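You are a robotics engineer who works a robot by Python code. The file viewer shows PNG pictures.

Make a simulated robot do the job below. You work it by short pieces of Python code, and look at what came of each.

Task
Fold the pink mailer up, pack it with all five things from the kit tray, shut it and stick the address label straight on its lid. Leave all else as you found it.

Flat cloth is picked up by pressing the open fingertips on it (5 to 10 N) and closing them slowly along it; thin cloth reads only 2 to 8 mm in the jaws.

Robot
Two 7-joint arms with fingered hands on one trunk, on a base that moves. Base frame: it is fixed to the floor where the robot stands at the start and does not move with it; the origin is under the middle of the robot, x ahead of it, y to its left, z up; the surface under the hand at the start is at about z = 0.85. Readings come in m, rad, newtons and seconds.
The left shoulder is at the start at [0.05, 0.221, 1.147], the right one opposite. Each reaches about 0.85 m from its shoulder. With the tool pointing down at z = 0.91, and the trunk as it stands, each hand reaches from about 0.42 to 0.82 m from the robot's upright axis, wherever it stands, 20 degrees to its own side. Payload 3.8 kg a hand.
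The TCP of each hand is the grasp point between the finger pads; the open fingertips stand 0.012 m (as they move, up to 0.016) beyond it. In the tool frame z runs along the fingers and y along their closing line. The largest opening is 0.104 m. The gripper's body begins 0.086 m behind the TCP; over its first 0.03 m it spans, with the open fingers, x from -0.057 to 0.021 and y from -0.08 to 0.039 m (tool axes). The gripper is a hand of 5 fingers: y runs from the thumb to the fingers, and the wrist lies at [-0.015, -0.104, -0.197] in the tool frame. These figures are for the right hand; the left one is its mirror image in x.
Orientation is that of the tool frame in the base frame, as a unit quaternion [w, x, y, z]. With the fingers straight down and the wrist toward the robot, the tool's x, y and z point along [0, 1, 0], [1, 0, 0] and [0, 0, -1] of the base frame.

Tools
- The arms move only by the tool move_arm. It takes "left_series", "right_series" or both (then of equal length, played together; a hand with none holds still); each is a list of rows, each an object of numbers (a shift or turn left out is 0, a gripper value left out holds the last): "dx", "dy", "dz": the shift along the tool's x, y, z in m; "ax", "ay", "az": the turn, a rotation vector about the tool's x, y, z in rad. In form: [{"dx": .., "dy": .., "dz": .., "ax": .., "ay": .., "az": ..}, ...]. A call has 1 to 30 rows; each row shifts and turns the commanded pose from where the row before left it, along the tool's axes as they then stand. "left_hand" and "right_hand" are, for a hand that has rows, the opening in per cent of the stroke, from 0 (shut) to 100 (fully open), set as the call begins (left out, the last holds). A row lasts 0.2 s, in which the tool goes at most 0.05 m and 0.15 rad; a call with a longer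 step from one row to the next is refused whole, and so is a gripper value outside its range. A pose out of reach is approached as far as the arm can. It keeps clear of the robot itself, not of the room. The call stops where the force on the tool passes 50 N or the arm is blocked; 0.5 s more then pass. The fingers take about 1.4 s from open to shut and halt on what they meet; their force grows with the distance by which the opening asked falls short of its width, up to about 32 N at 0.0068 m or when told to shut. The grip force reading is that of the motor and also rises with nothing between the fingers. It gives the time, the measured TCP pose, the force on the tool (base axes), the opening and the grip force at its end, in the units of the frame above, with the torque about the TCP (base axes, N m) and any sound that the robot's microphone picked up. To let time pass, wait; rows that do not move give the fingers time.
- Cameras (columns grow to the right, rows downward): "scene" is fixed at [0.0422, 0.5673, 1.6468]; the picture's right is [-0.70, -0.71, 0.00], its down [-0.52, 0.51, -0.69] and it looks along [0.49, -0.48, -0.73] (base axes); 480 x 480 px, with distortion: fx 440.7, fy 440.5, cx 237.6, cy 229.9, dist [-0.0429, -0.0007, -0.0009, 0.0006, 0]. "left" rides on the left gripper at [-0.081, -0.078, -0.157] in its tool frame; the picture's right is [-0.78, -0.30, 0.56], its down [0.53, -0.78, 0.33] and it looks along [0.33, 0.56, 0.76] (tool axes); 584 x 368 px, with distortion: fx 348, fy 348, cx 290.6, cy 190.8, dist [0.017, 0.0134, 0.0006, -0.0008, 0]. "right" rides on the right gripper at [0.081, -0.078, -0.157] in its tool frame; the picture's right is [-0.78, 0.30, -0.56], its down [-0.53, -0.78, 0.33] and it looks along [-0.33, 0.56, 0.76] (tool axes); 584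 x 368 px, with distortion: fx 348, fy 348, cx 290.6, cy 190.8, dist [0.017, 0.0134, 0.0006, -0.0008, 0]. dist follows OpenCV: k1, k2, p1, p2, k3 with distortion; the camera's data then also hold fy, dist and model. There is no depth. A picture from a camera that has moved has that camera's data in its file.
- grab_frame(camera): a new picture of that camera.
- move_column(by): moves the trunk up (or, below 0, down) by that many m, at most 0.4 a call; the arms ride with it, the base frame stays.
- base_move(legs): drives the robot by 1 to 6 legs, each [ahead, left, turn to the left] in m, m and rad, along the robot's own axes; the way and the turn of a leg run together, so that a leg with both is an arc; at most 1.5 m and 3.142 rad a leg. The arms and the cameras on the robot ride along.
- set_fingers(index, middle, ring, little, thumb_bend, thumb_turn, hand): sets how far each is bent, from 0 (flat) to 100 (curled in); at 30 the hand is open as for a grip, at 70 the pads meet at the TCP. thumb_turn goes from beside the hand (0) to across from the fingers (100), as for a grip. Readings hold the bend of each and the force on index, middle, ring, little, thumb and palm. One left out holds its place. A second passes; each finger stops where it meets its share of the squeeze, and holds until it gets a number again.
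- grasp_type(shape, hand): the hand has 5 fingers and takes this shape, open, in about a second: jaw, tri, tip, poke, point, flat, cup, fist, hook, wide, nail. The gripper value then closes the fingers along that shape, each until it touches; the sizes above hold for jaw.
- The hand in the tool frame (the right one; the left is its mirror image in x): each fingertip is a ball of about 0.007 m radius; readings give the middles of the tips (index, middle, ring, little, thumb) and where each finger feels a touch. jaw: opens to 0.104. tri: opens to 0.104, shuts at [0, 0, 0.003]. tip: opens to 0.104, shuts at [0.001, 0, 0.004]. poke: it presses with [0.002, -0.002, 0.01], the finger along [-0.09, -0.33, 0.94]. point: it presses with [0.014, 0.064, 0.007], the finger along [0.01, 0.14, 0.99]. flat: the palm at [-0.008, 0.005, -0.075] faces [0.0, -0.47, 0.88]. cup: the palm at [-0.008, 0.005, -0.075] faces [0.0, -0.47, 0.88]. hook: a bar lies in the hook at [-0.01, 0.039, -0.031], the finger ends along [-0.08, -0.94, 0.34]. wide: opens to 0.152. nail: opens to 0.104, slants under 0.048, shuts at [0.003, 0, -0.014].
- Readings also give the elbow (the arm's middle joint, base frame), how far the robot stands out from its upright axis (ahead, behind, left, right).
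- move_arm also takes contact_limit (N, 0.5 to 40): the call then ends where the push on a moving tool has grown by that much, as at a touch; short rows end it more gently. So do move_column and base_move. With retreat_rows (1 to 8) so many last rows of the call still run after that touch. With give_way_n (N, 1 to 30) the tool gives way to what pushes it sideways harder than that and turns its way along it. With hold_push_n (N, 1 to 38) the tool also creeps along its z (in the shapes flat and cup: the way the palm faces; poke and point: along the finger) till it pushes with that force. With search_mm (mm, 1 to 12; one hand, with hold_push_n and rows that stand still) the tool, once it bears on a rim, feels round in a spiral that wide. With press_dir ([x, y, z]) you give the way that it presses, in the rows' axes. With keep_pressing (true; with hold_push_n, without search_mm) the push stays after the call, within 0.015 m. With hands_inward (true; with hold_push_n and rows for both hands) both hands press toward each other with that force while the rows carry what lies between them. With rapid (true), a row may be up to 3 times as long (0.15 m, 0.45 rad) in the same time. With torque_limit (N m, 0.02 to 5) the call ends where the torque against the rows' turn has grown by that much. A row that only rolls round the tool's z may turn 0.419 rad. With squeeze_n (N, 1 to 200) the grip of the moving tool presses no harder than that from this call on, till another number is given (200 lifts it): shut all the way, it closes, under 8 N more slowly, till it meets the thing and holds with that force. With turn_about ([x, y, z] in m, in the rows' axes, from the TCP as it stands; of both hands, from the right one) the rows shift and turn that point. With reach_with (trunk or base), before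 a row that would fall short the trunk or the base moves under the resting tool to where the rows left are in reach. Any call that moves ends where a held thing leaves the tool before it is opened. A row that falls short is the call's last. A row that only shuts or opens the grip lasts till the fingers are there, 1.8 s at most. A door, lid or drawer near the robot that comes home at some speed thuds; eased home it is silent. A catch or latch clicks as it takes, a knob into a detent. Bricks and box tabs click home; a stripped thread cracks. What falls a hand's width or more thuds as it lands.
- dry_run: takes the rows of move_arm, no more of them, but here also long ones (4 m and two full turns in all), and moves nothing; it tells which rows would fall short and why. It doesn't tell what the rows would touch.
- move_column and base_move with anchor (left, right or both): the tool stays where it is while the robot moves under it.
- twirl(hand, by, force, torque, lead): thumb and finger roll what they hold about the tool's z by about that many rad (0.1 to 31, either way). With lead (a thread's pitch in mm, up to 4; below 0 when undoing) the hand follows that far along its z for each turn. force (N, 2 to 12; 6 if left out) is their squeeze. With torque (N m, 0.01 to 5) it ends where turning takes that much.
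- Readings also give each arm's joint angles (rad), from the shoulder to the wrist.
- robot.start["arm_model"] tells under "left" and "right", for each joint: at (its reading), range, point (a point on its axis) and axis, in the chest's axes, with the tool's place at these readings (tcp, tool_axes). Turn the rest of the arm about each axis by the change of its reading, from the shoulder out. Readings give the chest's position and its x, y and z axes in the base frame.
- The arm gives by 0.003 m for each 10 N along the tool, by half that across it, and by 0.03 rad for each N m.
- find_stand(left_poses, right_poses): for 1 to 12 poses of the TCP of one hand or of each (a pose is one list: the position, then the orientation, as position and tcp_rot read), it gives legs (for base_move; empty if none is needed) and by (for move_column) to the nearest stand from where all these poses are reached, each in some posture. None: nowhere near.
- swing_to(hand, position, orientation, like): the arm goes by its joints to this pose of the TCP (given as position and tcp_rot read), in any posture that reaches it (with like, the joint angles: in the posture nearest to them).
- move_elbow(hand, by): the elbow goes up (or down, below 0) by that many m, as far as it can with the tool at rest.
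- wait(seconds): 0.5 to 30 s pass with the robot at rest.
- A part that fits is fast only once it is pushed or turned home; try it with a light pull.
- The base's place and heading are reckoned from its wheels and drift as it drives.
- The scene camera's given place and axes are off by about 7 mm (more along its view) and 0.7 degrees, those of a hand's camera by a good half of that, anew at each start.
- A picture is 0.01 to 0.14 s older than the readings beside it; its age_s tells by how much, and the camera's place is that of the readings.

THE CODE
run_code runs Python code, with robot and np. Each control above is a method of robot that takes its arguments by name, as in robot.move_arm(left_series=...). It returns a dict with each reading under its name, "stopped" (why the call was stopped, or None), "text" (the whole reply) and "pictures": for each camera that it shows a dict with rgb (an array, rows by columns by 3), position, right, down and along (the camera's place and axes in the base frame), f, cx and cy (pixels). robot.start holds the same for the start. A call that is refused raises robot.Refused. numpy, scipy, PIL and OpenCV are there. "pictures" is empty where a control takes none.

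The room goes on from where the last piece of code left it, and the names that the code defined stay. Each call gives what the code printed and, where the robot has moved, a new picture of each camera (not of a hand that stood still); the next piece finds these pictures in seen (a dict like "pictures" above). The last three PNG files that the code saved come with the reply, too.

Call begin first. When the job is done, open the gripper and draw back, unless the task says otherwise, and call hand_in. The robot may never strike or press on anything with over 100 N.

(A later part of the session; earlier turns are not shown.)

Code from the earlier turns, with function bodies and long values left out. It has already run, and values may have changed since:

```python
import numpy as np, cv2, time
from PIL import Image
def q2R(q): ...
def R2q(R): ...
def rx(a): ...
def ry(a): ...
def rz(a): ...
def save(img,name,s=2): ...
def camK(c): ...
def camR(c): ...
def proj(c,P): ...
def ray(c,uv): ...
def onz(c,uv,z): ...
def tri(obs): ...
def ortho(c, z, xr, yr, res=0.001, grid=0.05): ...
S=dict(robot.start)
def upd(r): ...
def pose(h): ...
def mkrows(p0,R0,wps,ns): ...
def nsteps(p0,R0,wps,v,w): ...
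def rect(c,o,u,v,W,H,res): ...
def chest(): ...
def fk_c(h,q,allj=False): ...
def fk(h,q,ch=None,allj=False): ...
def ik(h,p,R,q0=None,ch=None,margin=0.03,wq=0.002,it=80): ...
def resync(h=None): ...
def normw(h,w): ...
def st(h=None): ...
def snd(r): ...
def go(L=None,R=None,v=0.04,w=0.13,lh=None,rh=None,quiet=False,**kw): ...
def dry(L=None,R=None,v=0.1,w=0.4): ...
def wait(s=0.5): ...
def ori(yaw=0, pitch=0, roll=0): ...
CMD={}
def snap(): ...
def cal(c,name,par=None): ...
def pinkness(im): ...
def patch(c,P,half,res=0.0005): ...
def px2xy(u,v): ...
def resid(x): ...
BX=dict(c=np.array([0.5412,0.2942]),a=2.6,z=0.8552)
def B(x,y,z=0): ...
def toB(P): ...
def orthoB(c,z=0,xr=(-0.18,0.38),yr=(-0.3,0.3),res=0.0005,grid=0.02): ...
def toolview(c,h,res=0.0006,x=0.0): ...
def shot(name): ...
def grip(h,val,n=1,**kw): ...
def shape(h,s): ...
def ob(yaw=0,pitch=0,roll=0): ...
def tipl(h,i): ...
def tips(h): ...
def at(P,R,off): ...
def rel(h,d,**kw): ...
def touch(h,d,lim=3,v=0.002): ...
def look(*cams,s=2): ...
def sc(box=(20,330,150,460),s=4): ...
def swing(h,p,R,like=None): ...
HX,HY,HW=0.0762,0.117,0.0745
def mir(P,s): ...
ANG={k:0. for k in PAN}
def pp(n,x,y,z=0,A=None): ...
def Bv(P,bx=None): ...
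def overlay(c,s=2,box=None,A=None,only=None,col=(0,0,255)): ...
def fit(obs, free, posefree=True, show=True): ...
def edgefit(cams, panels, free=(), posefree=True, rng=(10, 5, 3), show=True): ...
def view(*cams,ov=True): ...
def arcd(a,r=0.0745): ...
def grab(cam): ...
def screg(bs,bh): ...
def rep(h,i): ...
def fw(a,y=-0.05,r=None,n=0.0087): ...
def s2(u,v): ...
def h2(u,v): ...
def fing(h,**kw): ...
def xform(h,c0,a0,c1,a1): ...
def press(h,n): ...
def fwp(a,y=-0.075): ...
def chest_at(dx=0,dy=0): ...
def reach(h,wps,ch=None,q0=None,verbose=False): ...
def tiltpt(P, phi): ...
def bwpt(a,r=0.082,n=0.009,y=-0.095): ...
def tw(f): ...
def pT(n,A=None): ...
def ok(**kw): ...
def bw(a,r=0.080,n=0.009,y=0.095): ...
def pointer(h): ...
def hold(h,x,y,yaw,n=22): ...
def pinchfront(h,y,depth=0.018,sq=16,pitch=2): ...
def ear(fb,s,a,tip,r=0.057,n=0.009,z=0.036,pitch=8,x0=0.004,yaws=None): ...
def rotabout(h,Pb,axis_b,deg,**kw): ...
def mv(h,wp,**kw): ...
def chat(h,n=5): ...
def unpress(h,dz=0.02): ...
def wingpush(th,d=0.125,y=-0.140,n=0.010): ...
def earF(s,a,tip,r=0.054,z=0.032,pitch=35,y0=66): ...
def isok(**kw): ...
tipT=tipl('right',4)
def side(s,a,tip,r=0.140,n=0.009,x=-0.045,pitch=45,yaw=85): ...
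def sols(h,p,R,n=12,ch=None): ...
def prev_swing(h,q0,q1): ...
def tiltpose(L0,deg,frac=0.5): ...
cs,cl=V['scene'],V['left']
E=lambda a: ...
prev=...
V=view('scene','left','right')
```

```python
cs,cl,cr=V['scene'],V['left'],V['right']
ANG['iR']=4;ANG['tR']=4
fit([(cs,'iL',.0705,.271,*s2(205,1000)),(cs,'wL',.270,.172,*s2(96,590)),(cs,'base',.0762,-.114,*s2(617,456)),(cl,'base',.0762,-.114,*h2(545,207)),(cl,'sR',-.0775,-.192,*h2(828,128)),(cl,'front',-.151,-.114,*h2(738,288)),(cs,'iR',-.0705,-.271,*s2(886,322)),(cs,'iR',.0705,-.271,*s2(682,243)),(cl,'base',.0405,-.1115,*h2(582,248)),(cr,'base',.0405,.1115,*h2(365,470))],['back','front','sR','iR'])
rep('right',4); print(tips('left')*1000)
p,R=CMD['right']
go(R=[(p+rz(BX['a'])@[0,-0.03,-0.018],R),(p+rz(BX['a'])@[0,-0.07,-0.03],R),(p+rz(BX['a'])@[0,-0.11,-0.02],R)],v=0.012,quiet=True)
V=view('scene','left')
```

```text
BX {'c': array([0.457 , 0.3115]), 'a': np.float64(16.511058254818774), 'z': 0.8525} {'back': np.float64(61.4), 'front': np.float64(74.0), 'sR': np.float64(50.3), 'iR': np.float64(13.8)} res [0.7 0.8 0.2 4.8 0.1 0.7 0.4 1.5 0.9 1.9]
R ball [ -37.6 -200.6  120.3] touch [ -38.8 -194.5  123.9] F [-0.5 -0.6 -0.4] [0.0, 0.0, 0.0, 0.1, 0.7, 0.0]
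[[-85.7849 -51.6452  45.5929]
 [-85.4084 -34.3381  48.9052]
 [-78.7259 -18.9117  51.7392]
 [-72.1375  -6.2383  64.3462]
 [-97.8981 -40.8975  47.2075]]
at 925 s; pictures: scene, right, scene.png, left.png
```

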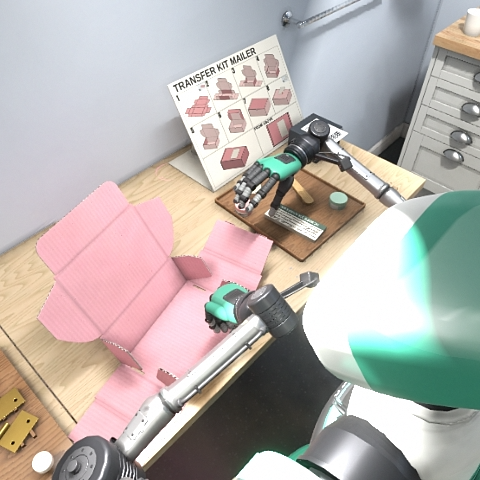

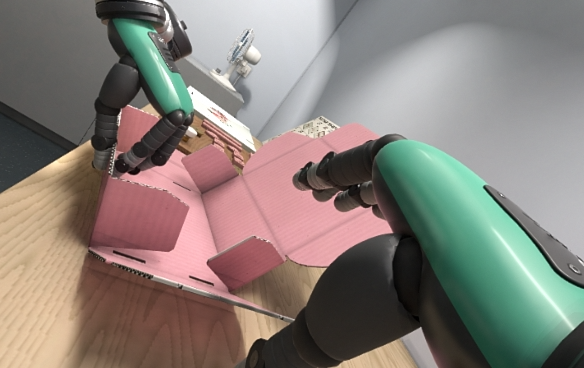

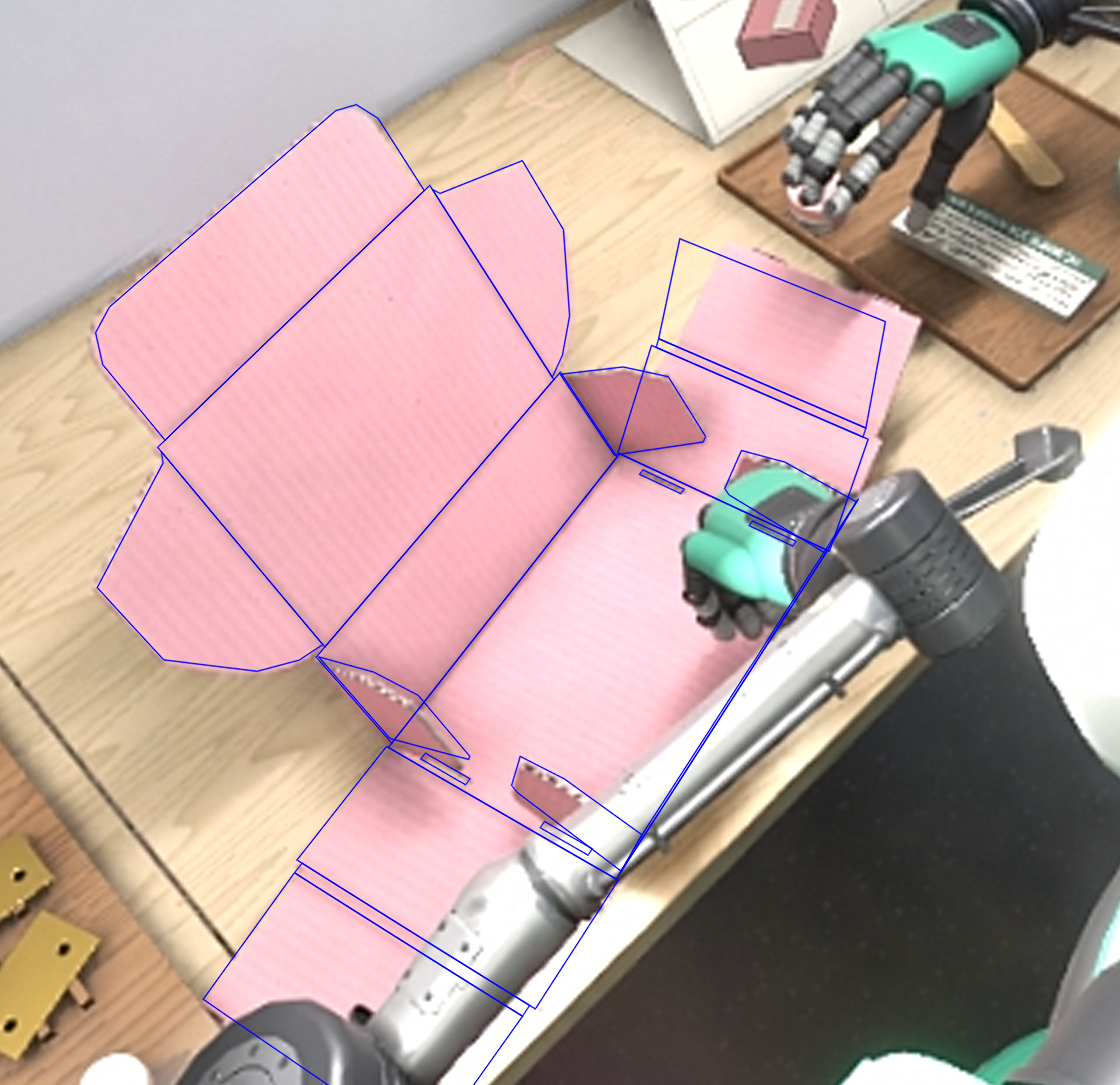

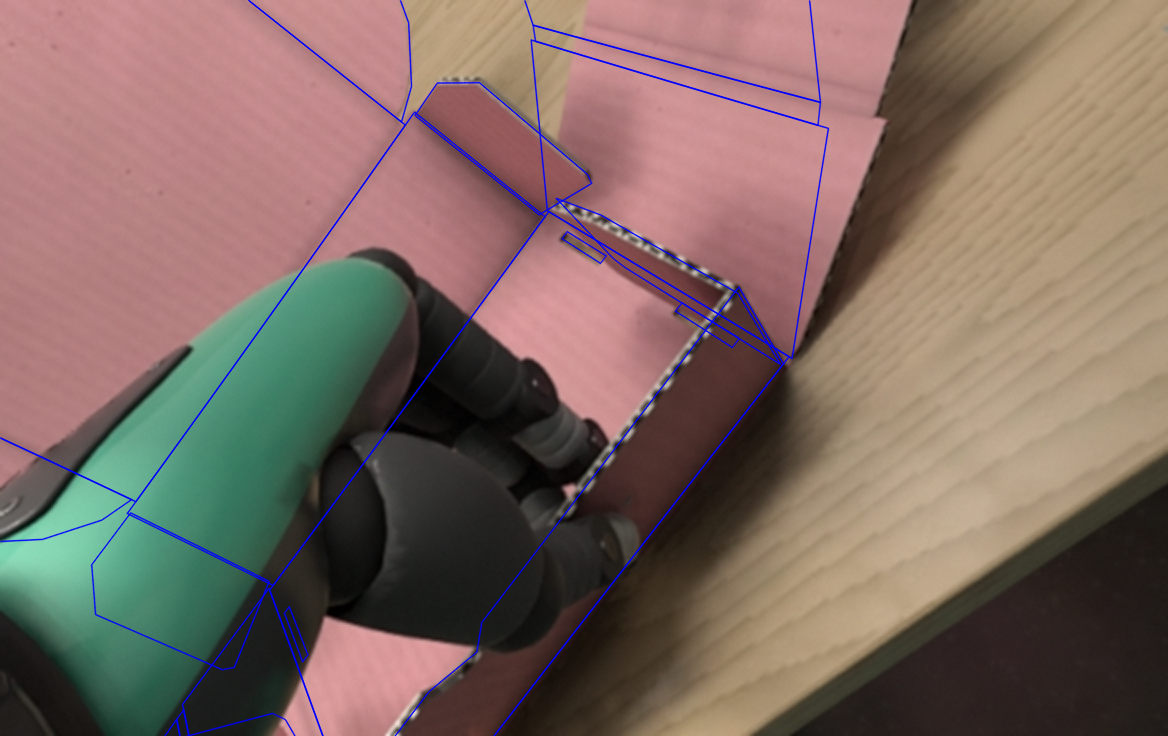

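```python
resync('left')
rel('left',[0.014,0,0.0],v=0.003,hold_push_n=6)
print(tips('left')*1000); c=grab('left'); ANG.update(sR=37,iR=4,tR=0,front=90); Image.fromarray(overlay(c,2)).save('max.png')
grip('left',30,n=4); st('left')
rel('left',[0,0,0.06],v=0.02,quiet=True); resync('left')
V=view('scene','left')
```

```text
err [-0.9 -0.8  1.4] 0.5 deg | L p [0.397  0.247  0.9045] z [ 0.04 -0.01 -1.  ] y [ 0.99 -0.13  0.04] F [0.4, -0.1, 7.6] gap 0.0 ff [22.5, 2.5, 0.1, 0.0, 24.6, 0.0]
[[-74.2736 -53.299   47.7301]
 [-70.2218 -35.9556  49.3179]
 [-65.847  -19.3993  53.0354]
 [-59.1225  -6.7823  65.6272]
 [-84.075  -41.0143  47.8218]]
L p [0.3974 0.247  0.9042] z [ 0.04 -0.01 -1.  ] y [ 0.99 -0.13  0.04] F [0.4, 0.5, -0.3] gap 0.0313 ff [0.0, 0.0, 0.1, 0.0, 0.1, 0.1]
 err [ 0.5  0.3 -4. ] 0.0 deg | L p [0.3975 0.2473 0.9605] z [ 0.04 -0.01 -1.  ] y [ 0.99 -0.13  0.04] F [0.0, 0.0, -0.1] gap 0.0313 ff [0.0, 0.0, 0.0, 0.0, 0.2, 0.0]
at 930 s; pictures: scene, left, max.png, scene.png, left.png
```

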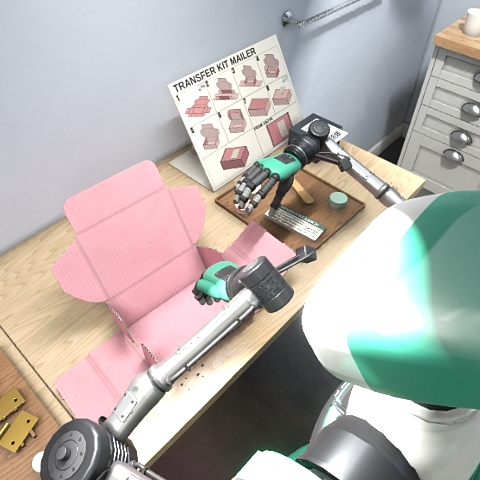

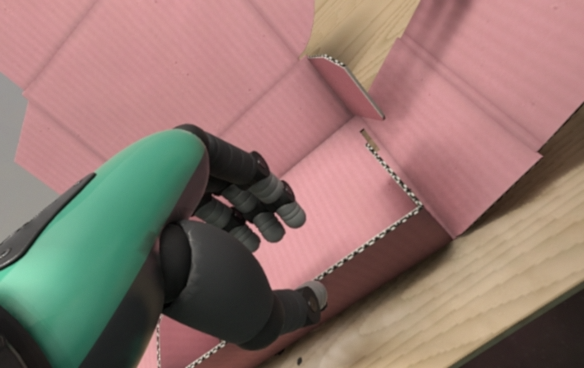

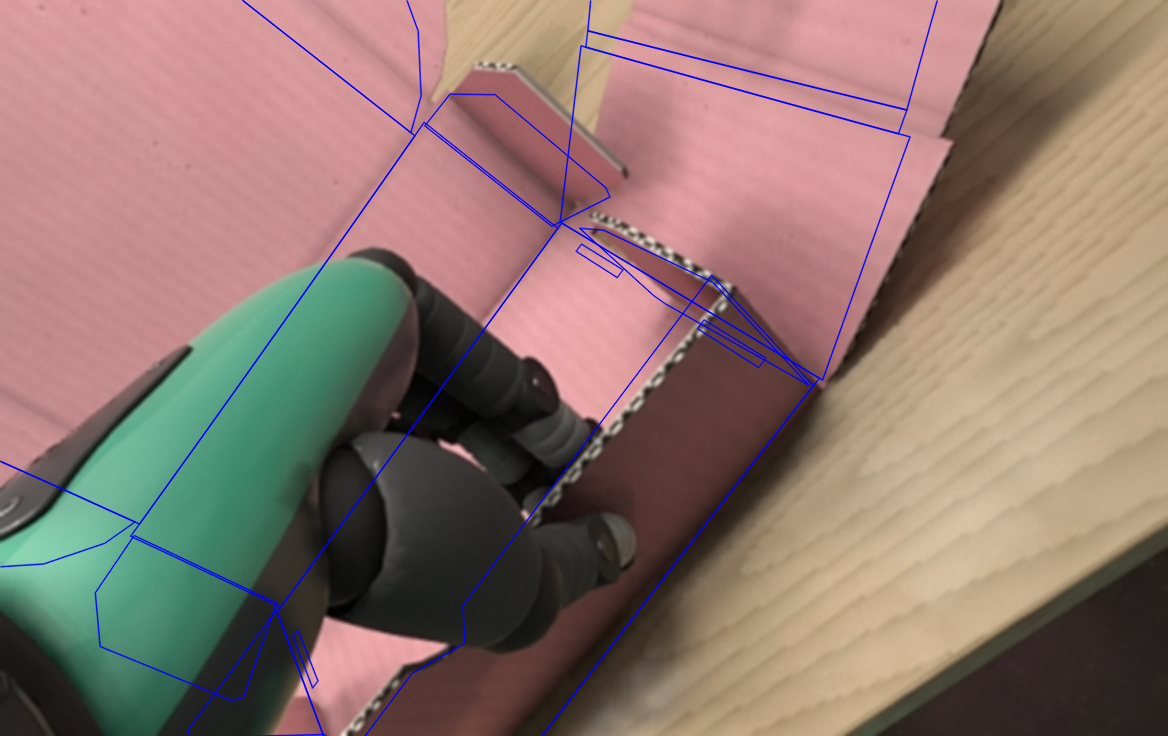

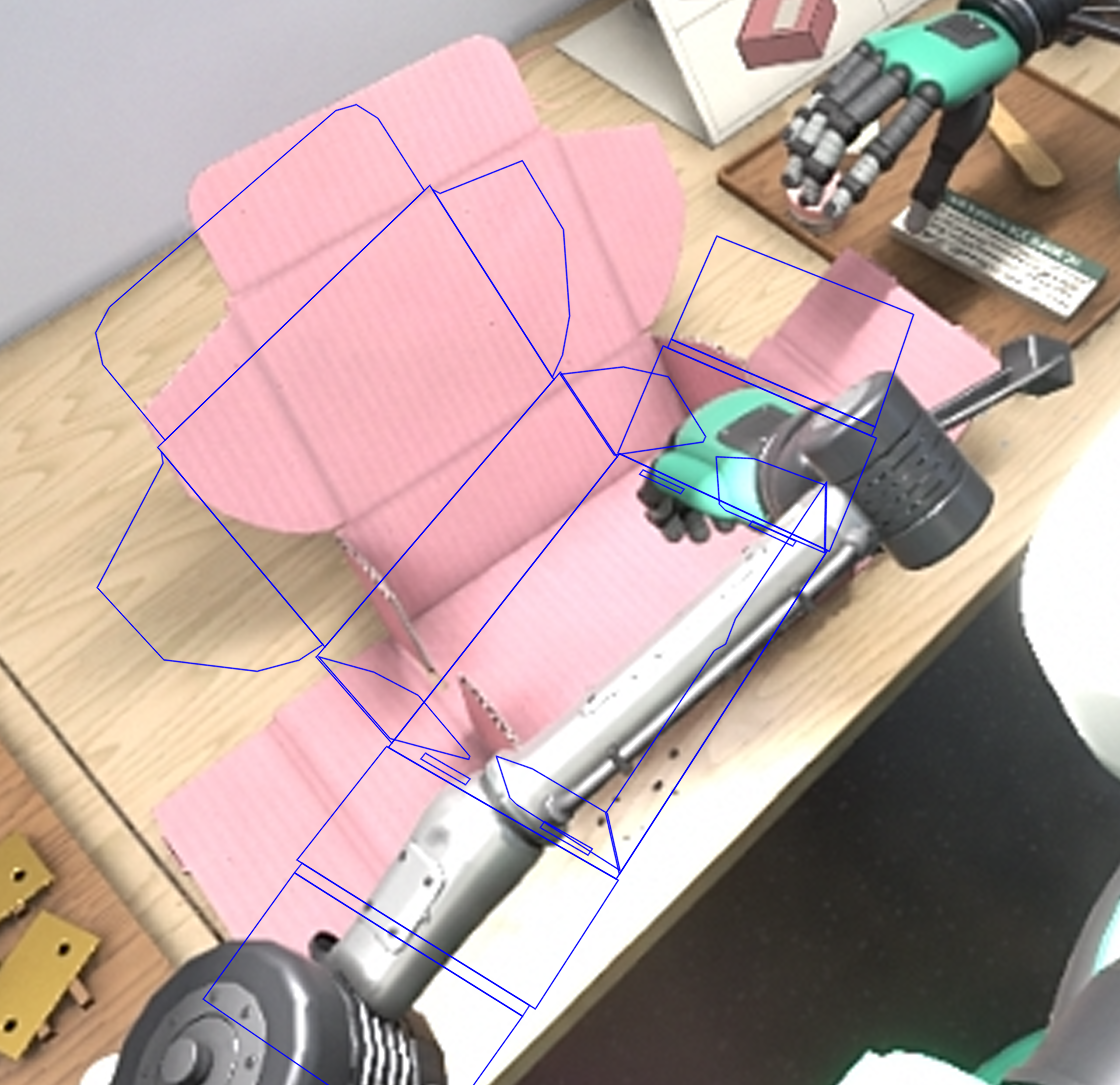

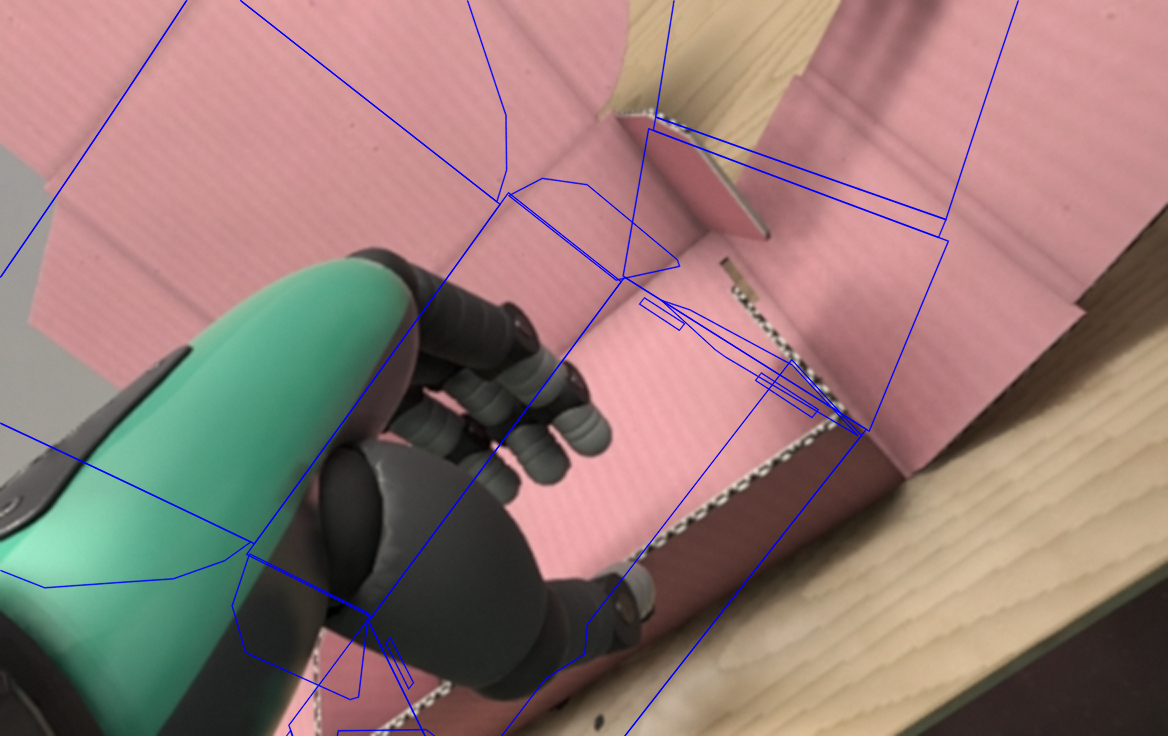

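```python
cs,cl=V['scene'],V['left']
BX['a']=-3.
fit([(cs,'iL',.0705,.271,*s2(152,811)),(cs,'wL',.270,.172,*s2(146,408)),(cs,'wR',.270,-.172,*s2(652,124)),(cl,'base',.0762,-.114,*h2(712,234)),(cl,'base',-.0762,-.116,*h2(908,476)),(cl,'sR',-.0775,-.192,*h2(1084,313)),(cl,'sR',.0775,-.192,*h2(795,75)),(cl,'front',-.151,-.114,*h2(843,413)),(cs,'iR',.0705,-.271,*s2(848,249)),(cl,'base',.0405,-.1115,*h2(738,282)),(cl,'efR',-.132,-.186,*h2(735,288)),(cl,'ebR',.081,-.185,*h2(767,237))],['back','front','sR','iR','efR','ebR'])
V=view('left')
```

```text
BX {'c': array([0.4742, 0.2899]), 'a': np.float64(-2.100318129826079), 'z': 0.8525} {'back': np.float64(59.5), 'front': np.float64(89.0), 'sR': np.float64(31.2), 'iR': np.float64(-0.0), 'efR': np.float64(92.4), 'ebR': np.float64(75.8)} res [1.2 2.1 0.8 1.  0.7 1.5 1.5 0.6 0.7 1.7 1.1 0. ]
at 930 s; pictures: left.png
```

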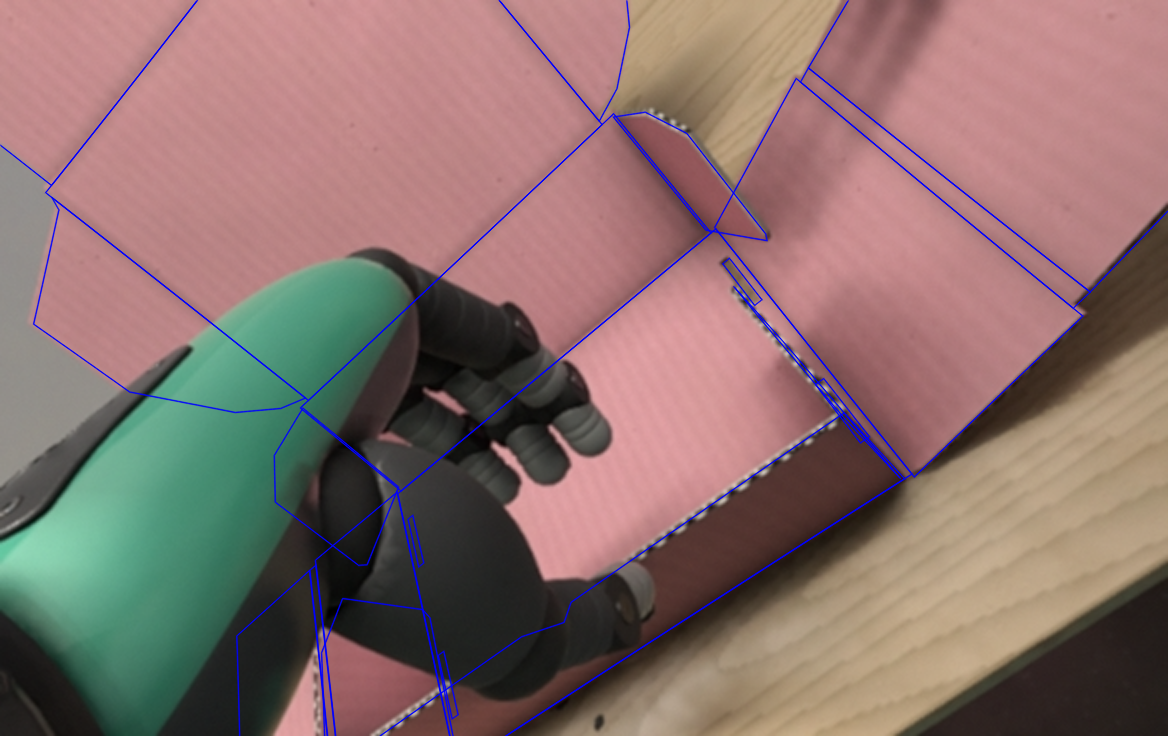

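```python
mv('left',[(B(-0.05,0.0,0.125),ob(0,1)),(B(0.006,0.04,0.12),ob(0,1))],quiet=True); grip('left',100,n=3); resync('left')
hold('left',0.006,0.04,0,n=22)
E=lambda a,n=0.009: side(-1,a,tipT,x=0.0,yaw=87,pitch=42,r=0.136,n=n)
resync('right')
P0=E(24); Pout=(P0[0]+rz(BX['a'])@[0,-0.045,0.0],P0[1]); Pup=(Pout[0]+[0,0,0.03],P0[1])
print(toB(CMD['right'][0]),toB(Pup[0]),toB(Pout[0]))
ok(R=[Pup,Pout,P0]+[E(a) for a in (35,50,65,80,92)])
go(R=[Pup,Pout],v=0.02,quiet=True); go(R=P0,v=0.008,quiet=True,contact_limit=2)
prev=24
for a in (45,65,80):
    r=go(R=[E(b) for b in np.linspace(prev,a,4)[1:]],v=0.008,quiet=True,contact_limit=4); prev=a
    wait(0.5); print(a,end=' '); rep('right',4)
    if r['stopped']: break
ANG['sR']=prev-6; ANG['iR']=6; ANG['tR']=6
V=view('scene','left','right')
```

```text
err [-4.3  1.   1. ] 0.3 deg | L p [0.4774 0.3307 0.8795] z [ 0.02  0.   -1.  ] y [ 1.   -0.03  0.02] F [-0.3, -0.1, 0.1] gap 0.0974 ff [0.1, 0.1, 0.0, 0.1, 0.1, 0.1]
STOPPED: stopped in row 10 (left hand): the force on the tool changed by as muc
 err [-1.9  1.4  5.5] 0.4 deg | L p [0.4798 0.3311 0.862 ] z [ 0.02  0.   -1.  ] y [ 1.   -0.03  0.02] F [-0.4, 0.1, 1.4] gap 0.0968 ff [0.1, 1.3, 0.0, 0.0, 0.1, 0.0]
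L p [0.4792 0.3292 0.8616] z [ 0.04  0.   -1.  ] y [ 1.   -0.03  0.04] F [-4.4, 2.1, 22.6] gap 0.1031 ff [0.0, 14.3, 0.1, 0.1, 8.1, 0.0]
[ 0.0398 -0.2418  0.1392] [ 0.0023 -0.2471  0.119 ] [ 0.0023 -0.2471  0.089 ]
45 R ball [   2.4 -219.5   92.6] touch [   0.9 -222.6  114.3] F [-0.3 -0.1 -0.4] [0.0, 0.0, 0.0, 0.0, 0.3, 0.0]
65 R ball [   2.5 -182.5  121.2] touch [   0.6 -175.   124.1] F [ 0.1 -0.8 -0.2] [0.0, 0.0, 0.0, 0.0, 0.8, 0.0]
80 R ball [   1.1 -148.4  133.9] touch [   1.  -141.2  134.9] F [-0.1 -0.1 -0.3] [0.0, 0.0, 0.1, 0.2, 0.6, 0.0]
at 958 s; pictures: scene, right, left, scene.png, left.png, right.png
```

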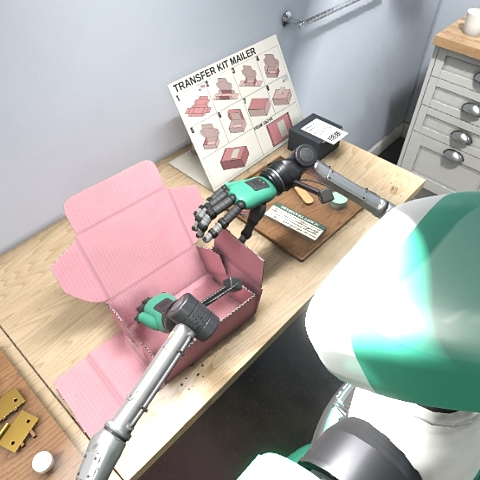

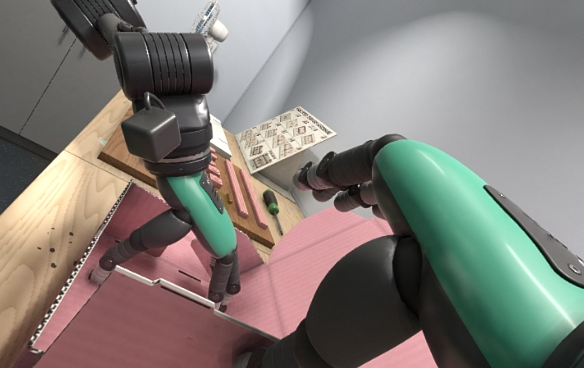

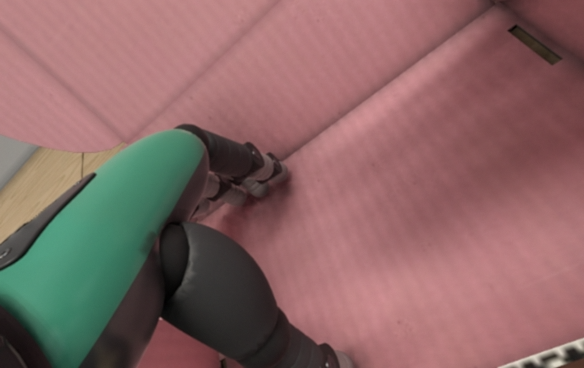

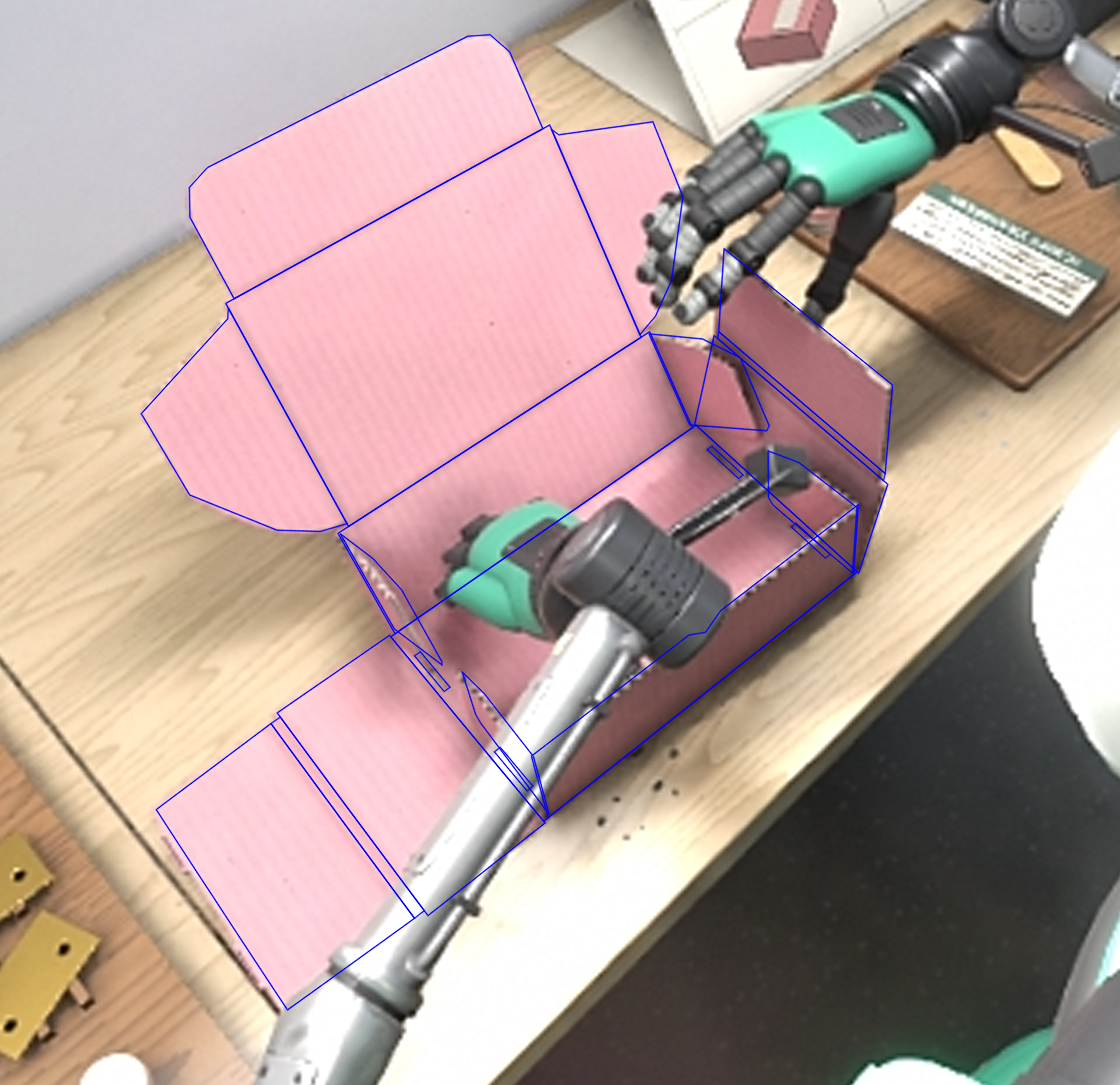

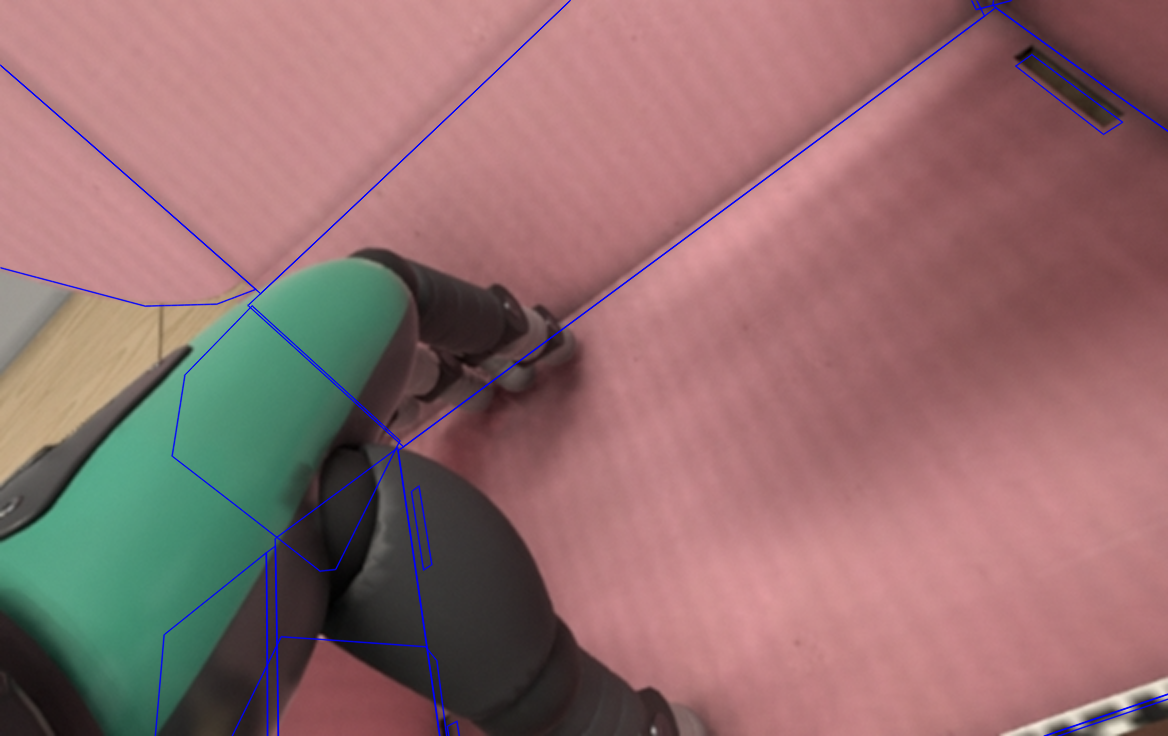

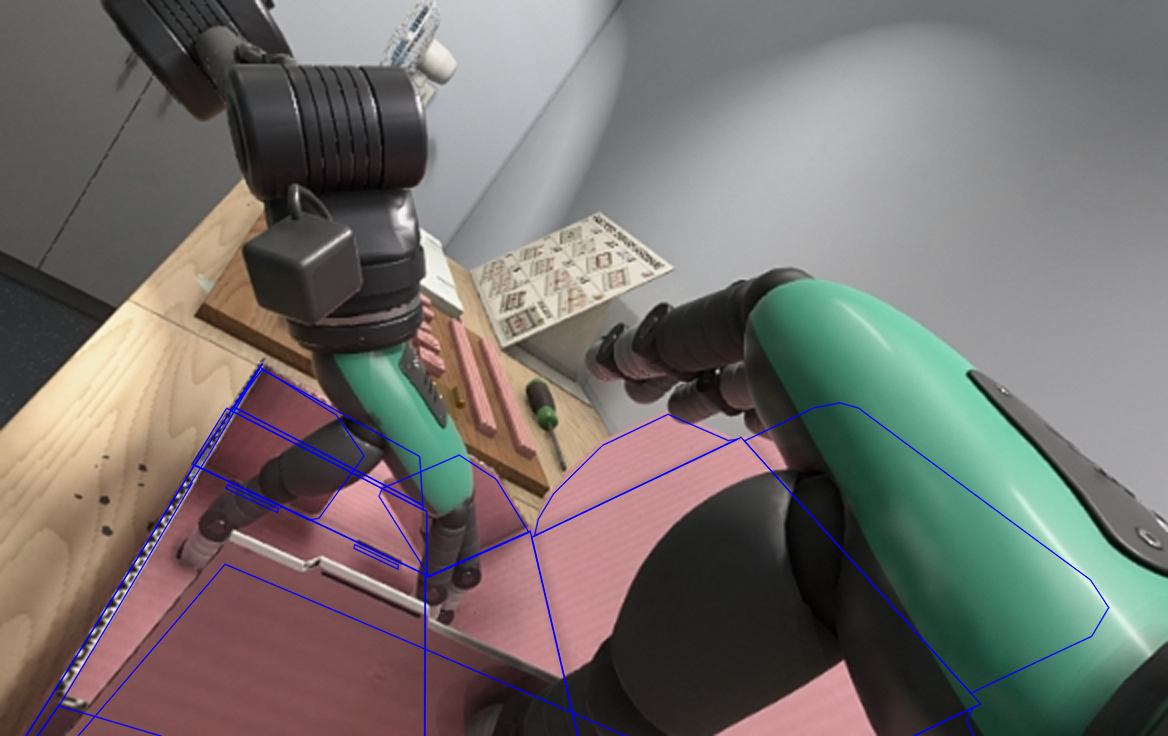

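```python
p,R=CMD['right']
go(R=[(p+rz(BX['a'])@[0,-0.04,-0.008],R),(p+rz(BX['a'])@[0,-0.10,-0.01],R),(p+rz(BX['a'])@[0,-0.185,-0.02],R)],v=0.015,quiet=True)
grip('right',70,n=3,squeeze_n=15); resync('right'); print(S['right_fingertips'])
tipF=(tipl('right',0)+tipl('right',1))/2
def jawtip(o,h='right'): return np.array([(-0.002 if h=='right' else 0.002),0.007+0.052*o,0.004])
def rollpose(s,phi,o=None,lam=0.002,x=0.003,dn=0.0):
    f=np.radians(phi); d=np.interp(phi,[0,90,150,180],[0.058,0.057,0.052,0.050]); n=0.0085+dn
    u=lam+0.006*np.sin(f/2)+d*np.sin(f)-n*np.cos(f); z=0.075+0.006*np.cos(f/2)+d*np.cos(f)+n*np.sin(f)
    pitch=np.interp(phi,[0,50,90,120,150,180],[42,36,22,10,3,0])
    if o is None: o=min(0.7,((u+0.0085)/np.cos(np.radians(pitch))-0.015)/0.104) if phi>=90 else 0.7
    return at(B(x,s*(HY-u),z),ob(-s*90,pitch),jawtip(o,'right' if s<0 else 'left')),o
for ph in (0,30,60,90,105,120,135,150,165,180): P,o=rollpose(-1,ph); print(ph,toB(P[0])*1000,round(o,2))
E=lambda a: side(-1,a,jawtip(0.7),x=0.003,yaw=90,pitch=42,r=0.137,n=0.0085)
print(isok(R=[E(40),E(65),E(85)]+[rollpose(-1,ph)[0] for ph in (0,45,90,120,150,180)]))
print(tips('right')*1000)
V=view('scene','right')
```

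```text
[[0.0062, 0.0435, 0.0038], [-0.0117, 0.0435, 0.0043], [-0.0274, 0.0446, 0.001], [-0.0427, 0.0455, -0.013], [0.0001, -0.0433, 0.0028]]
0 [   1.     -158.429   112.9323] 0.7
30 [   1.     -128.4719  111.1633] 0.7
60 [   1.     -105.3503   96.2788] 0.7
90 [  1.     -90.6635  77.1457] 0.6
105 [  1.     -90.4667  66.1927] 0.57
120 [  1.     -92.1299  56.2176] 0.51
135 [  1.     -95.6025  46.2826] 0.43
150 [   1.     -100.3816   38.4891] 0.33
165 [   1.     -106.1755   32.2369] 0.22
180 [   1.  -112.5   29. ] 0.1
ok
[[  -0.6337 -257.1207  180.8522]
 [  17.2577 -257.8109  180.5641]
 [  32.8374 -260.0965  183.8257]
 [  47.5633 -269.653   194.9036]
 [   1.9943 -322.5553  123.5473]]
at 967 s; pictures: scene, right, scene.png, right.png
```

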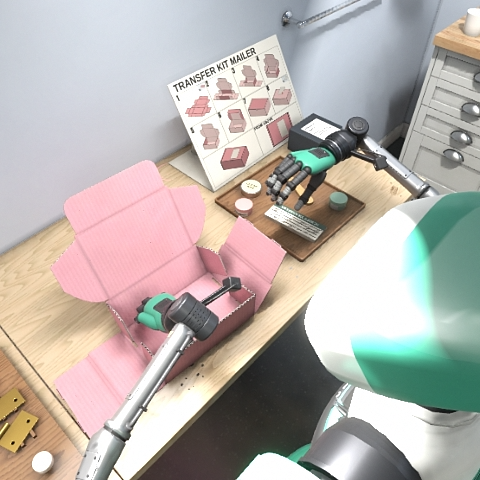

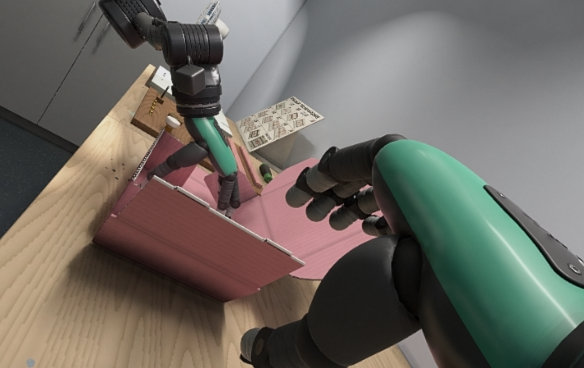

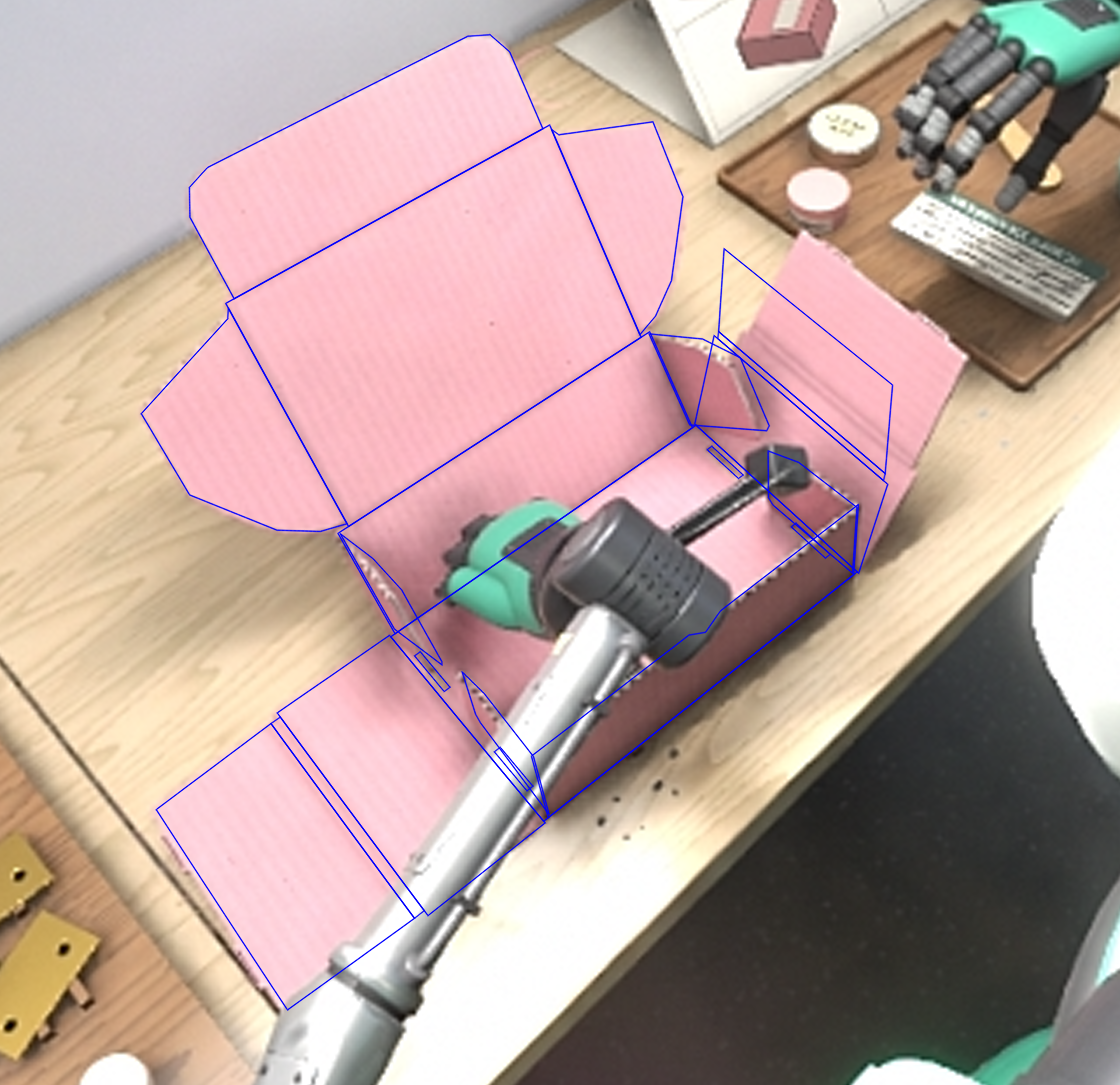

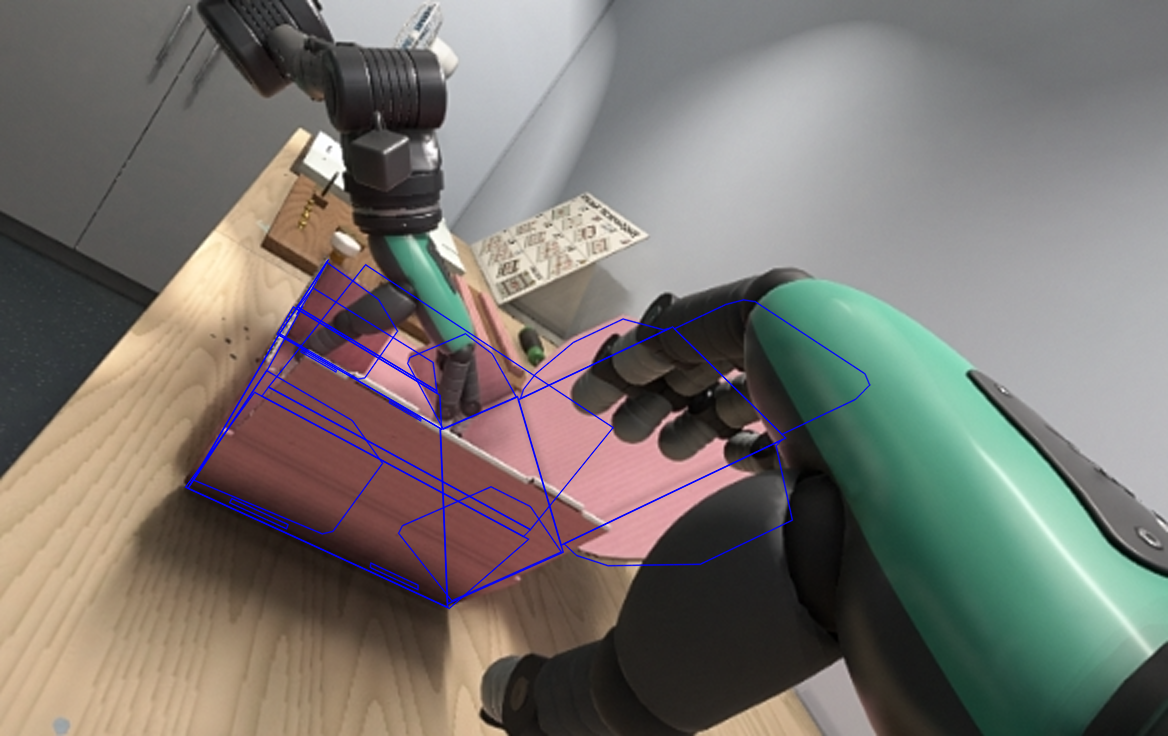

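```python
P0=E(50); Pout=(P0[0]+rz(BX['a'])@[0,-0.04,0.003],P0[1])
go(R=[Pout],v=0.02,quiet=True); resync('right')
r=go(R=[P0,E(60),E(70),E(80),E(88)],v=0.008,quiet=True,contact_limit=4); wait(0.5); rep('right',1)
for ph in (5,20,35):
    r=go(R=[rollpose(-1,ph)[0]],v=0.006,quiet=True,contact_limit=4); wait(0.5); print(ph,end=' '); rep('right',1)
    if r['stopped']: break
ANG.update(sR=92,tR=17,iR=17)
V=view('scene','left','right')
```

```text
R ball [  10.6 -128.6  135.8] touch None F [ 0.6 -0.3 -0.5] [0.3, 0.2, 0.0, 0.1, 0.1, 0.0]
5 R ball [  11.1 -117.6  138.3] touch None F [ 0.6 -0.8 -0.2] [0.7, 0.0, 0.1, 0.1, 0.1, 0.1]
20 R ball [  12.1 -100.6  136.3] touch None F [ 0.1 -1.5  0.3] [1.6, 0.0, 0.0, 0.0, 0.0, 0.0]
35 R ball [ 12.3 -86.4 131.9] touch None F [-0.4 -1.6  0.2] [1.5, 0.1, 0.0, 0.0, 0.1, 0.0]
at 984 s; pictures: scene, right, scene.png, left.png, right.png
```

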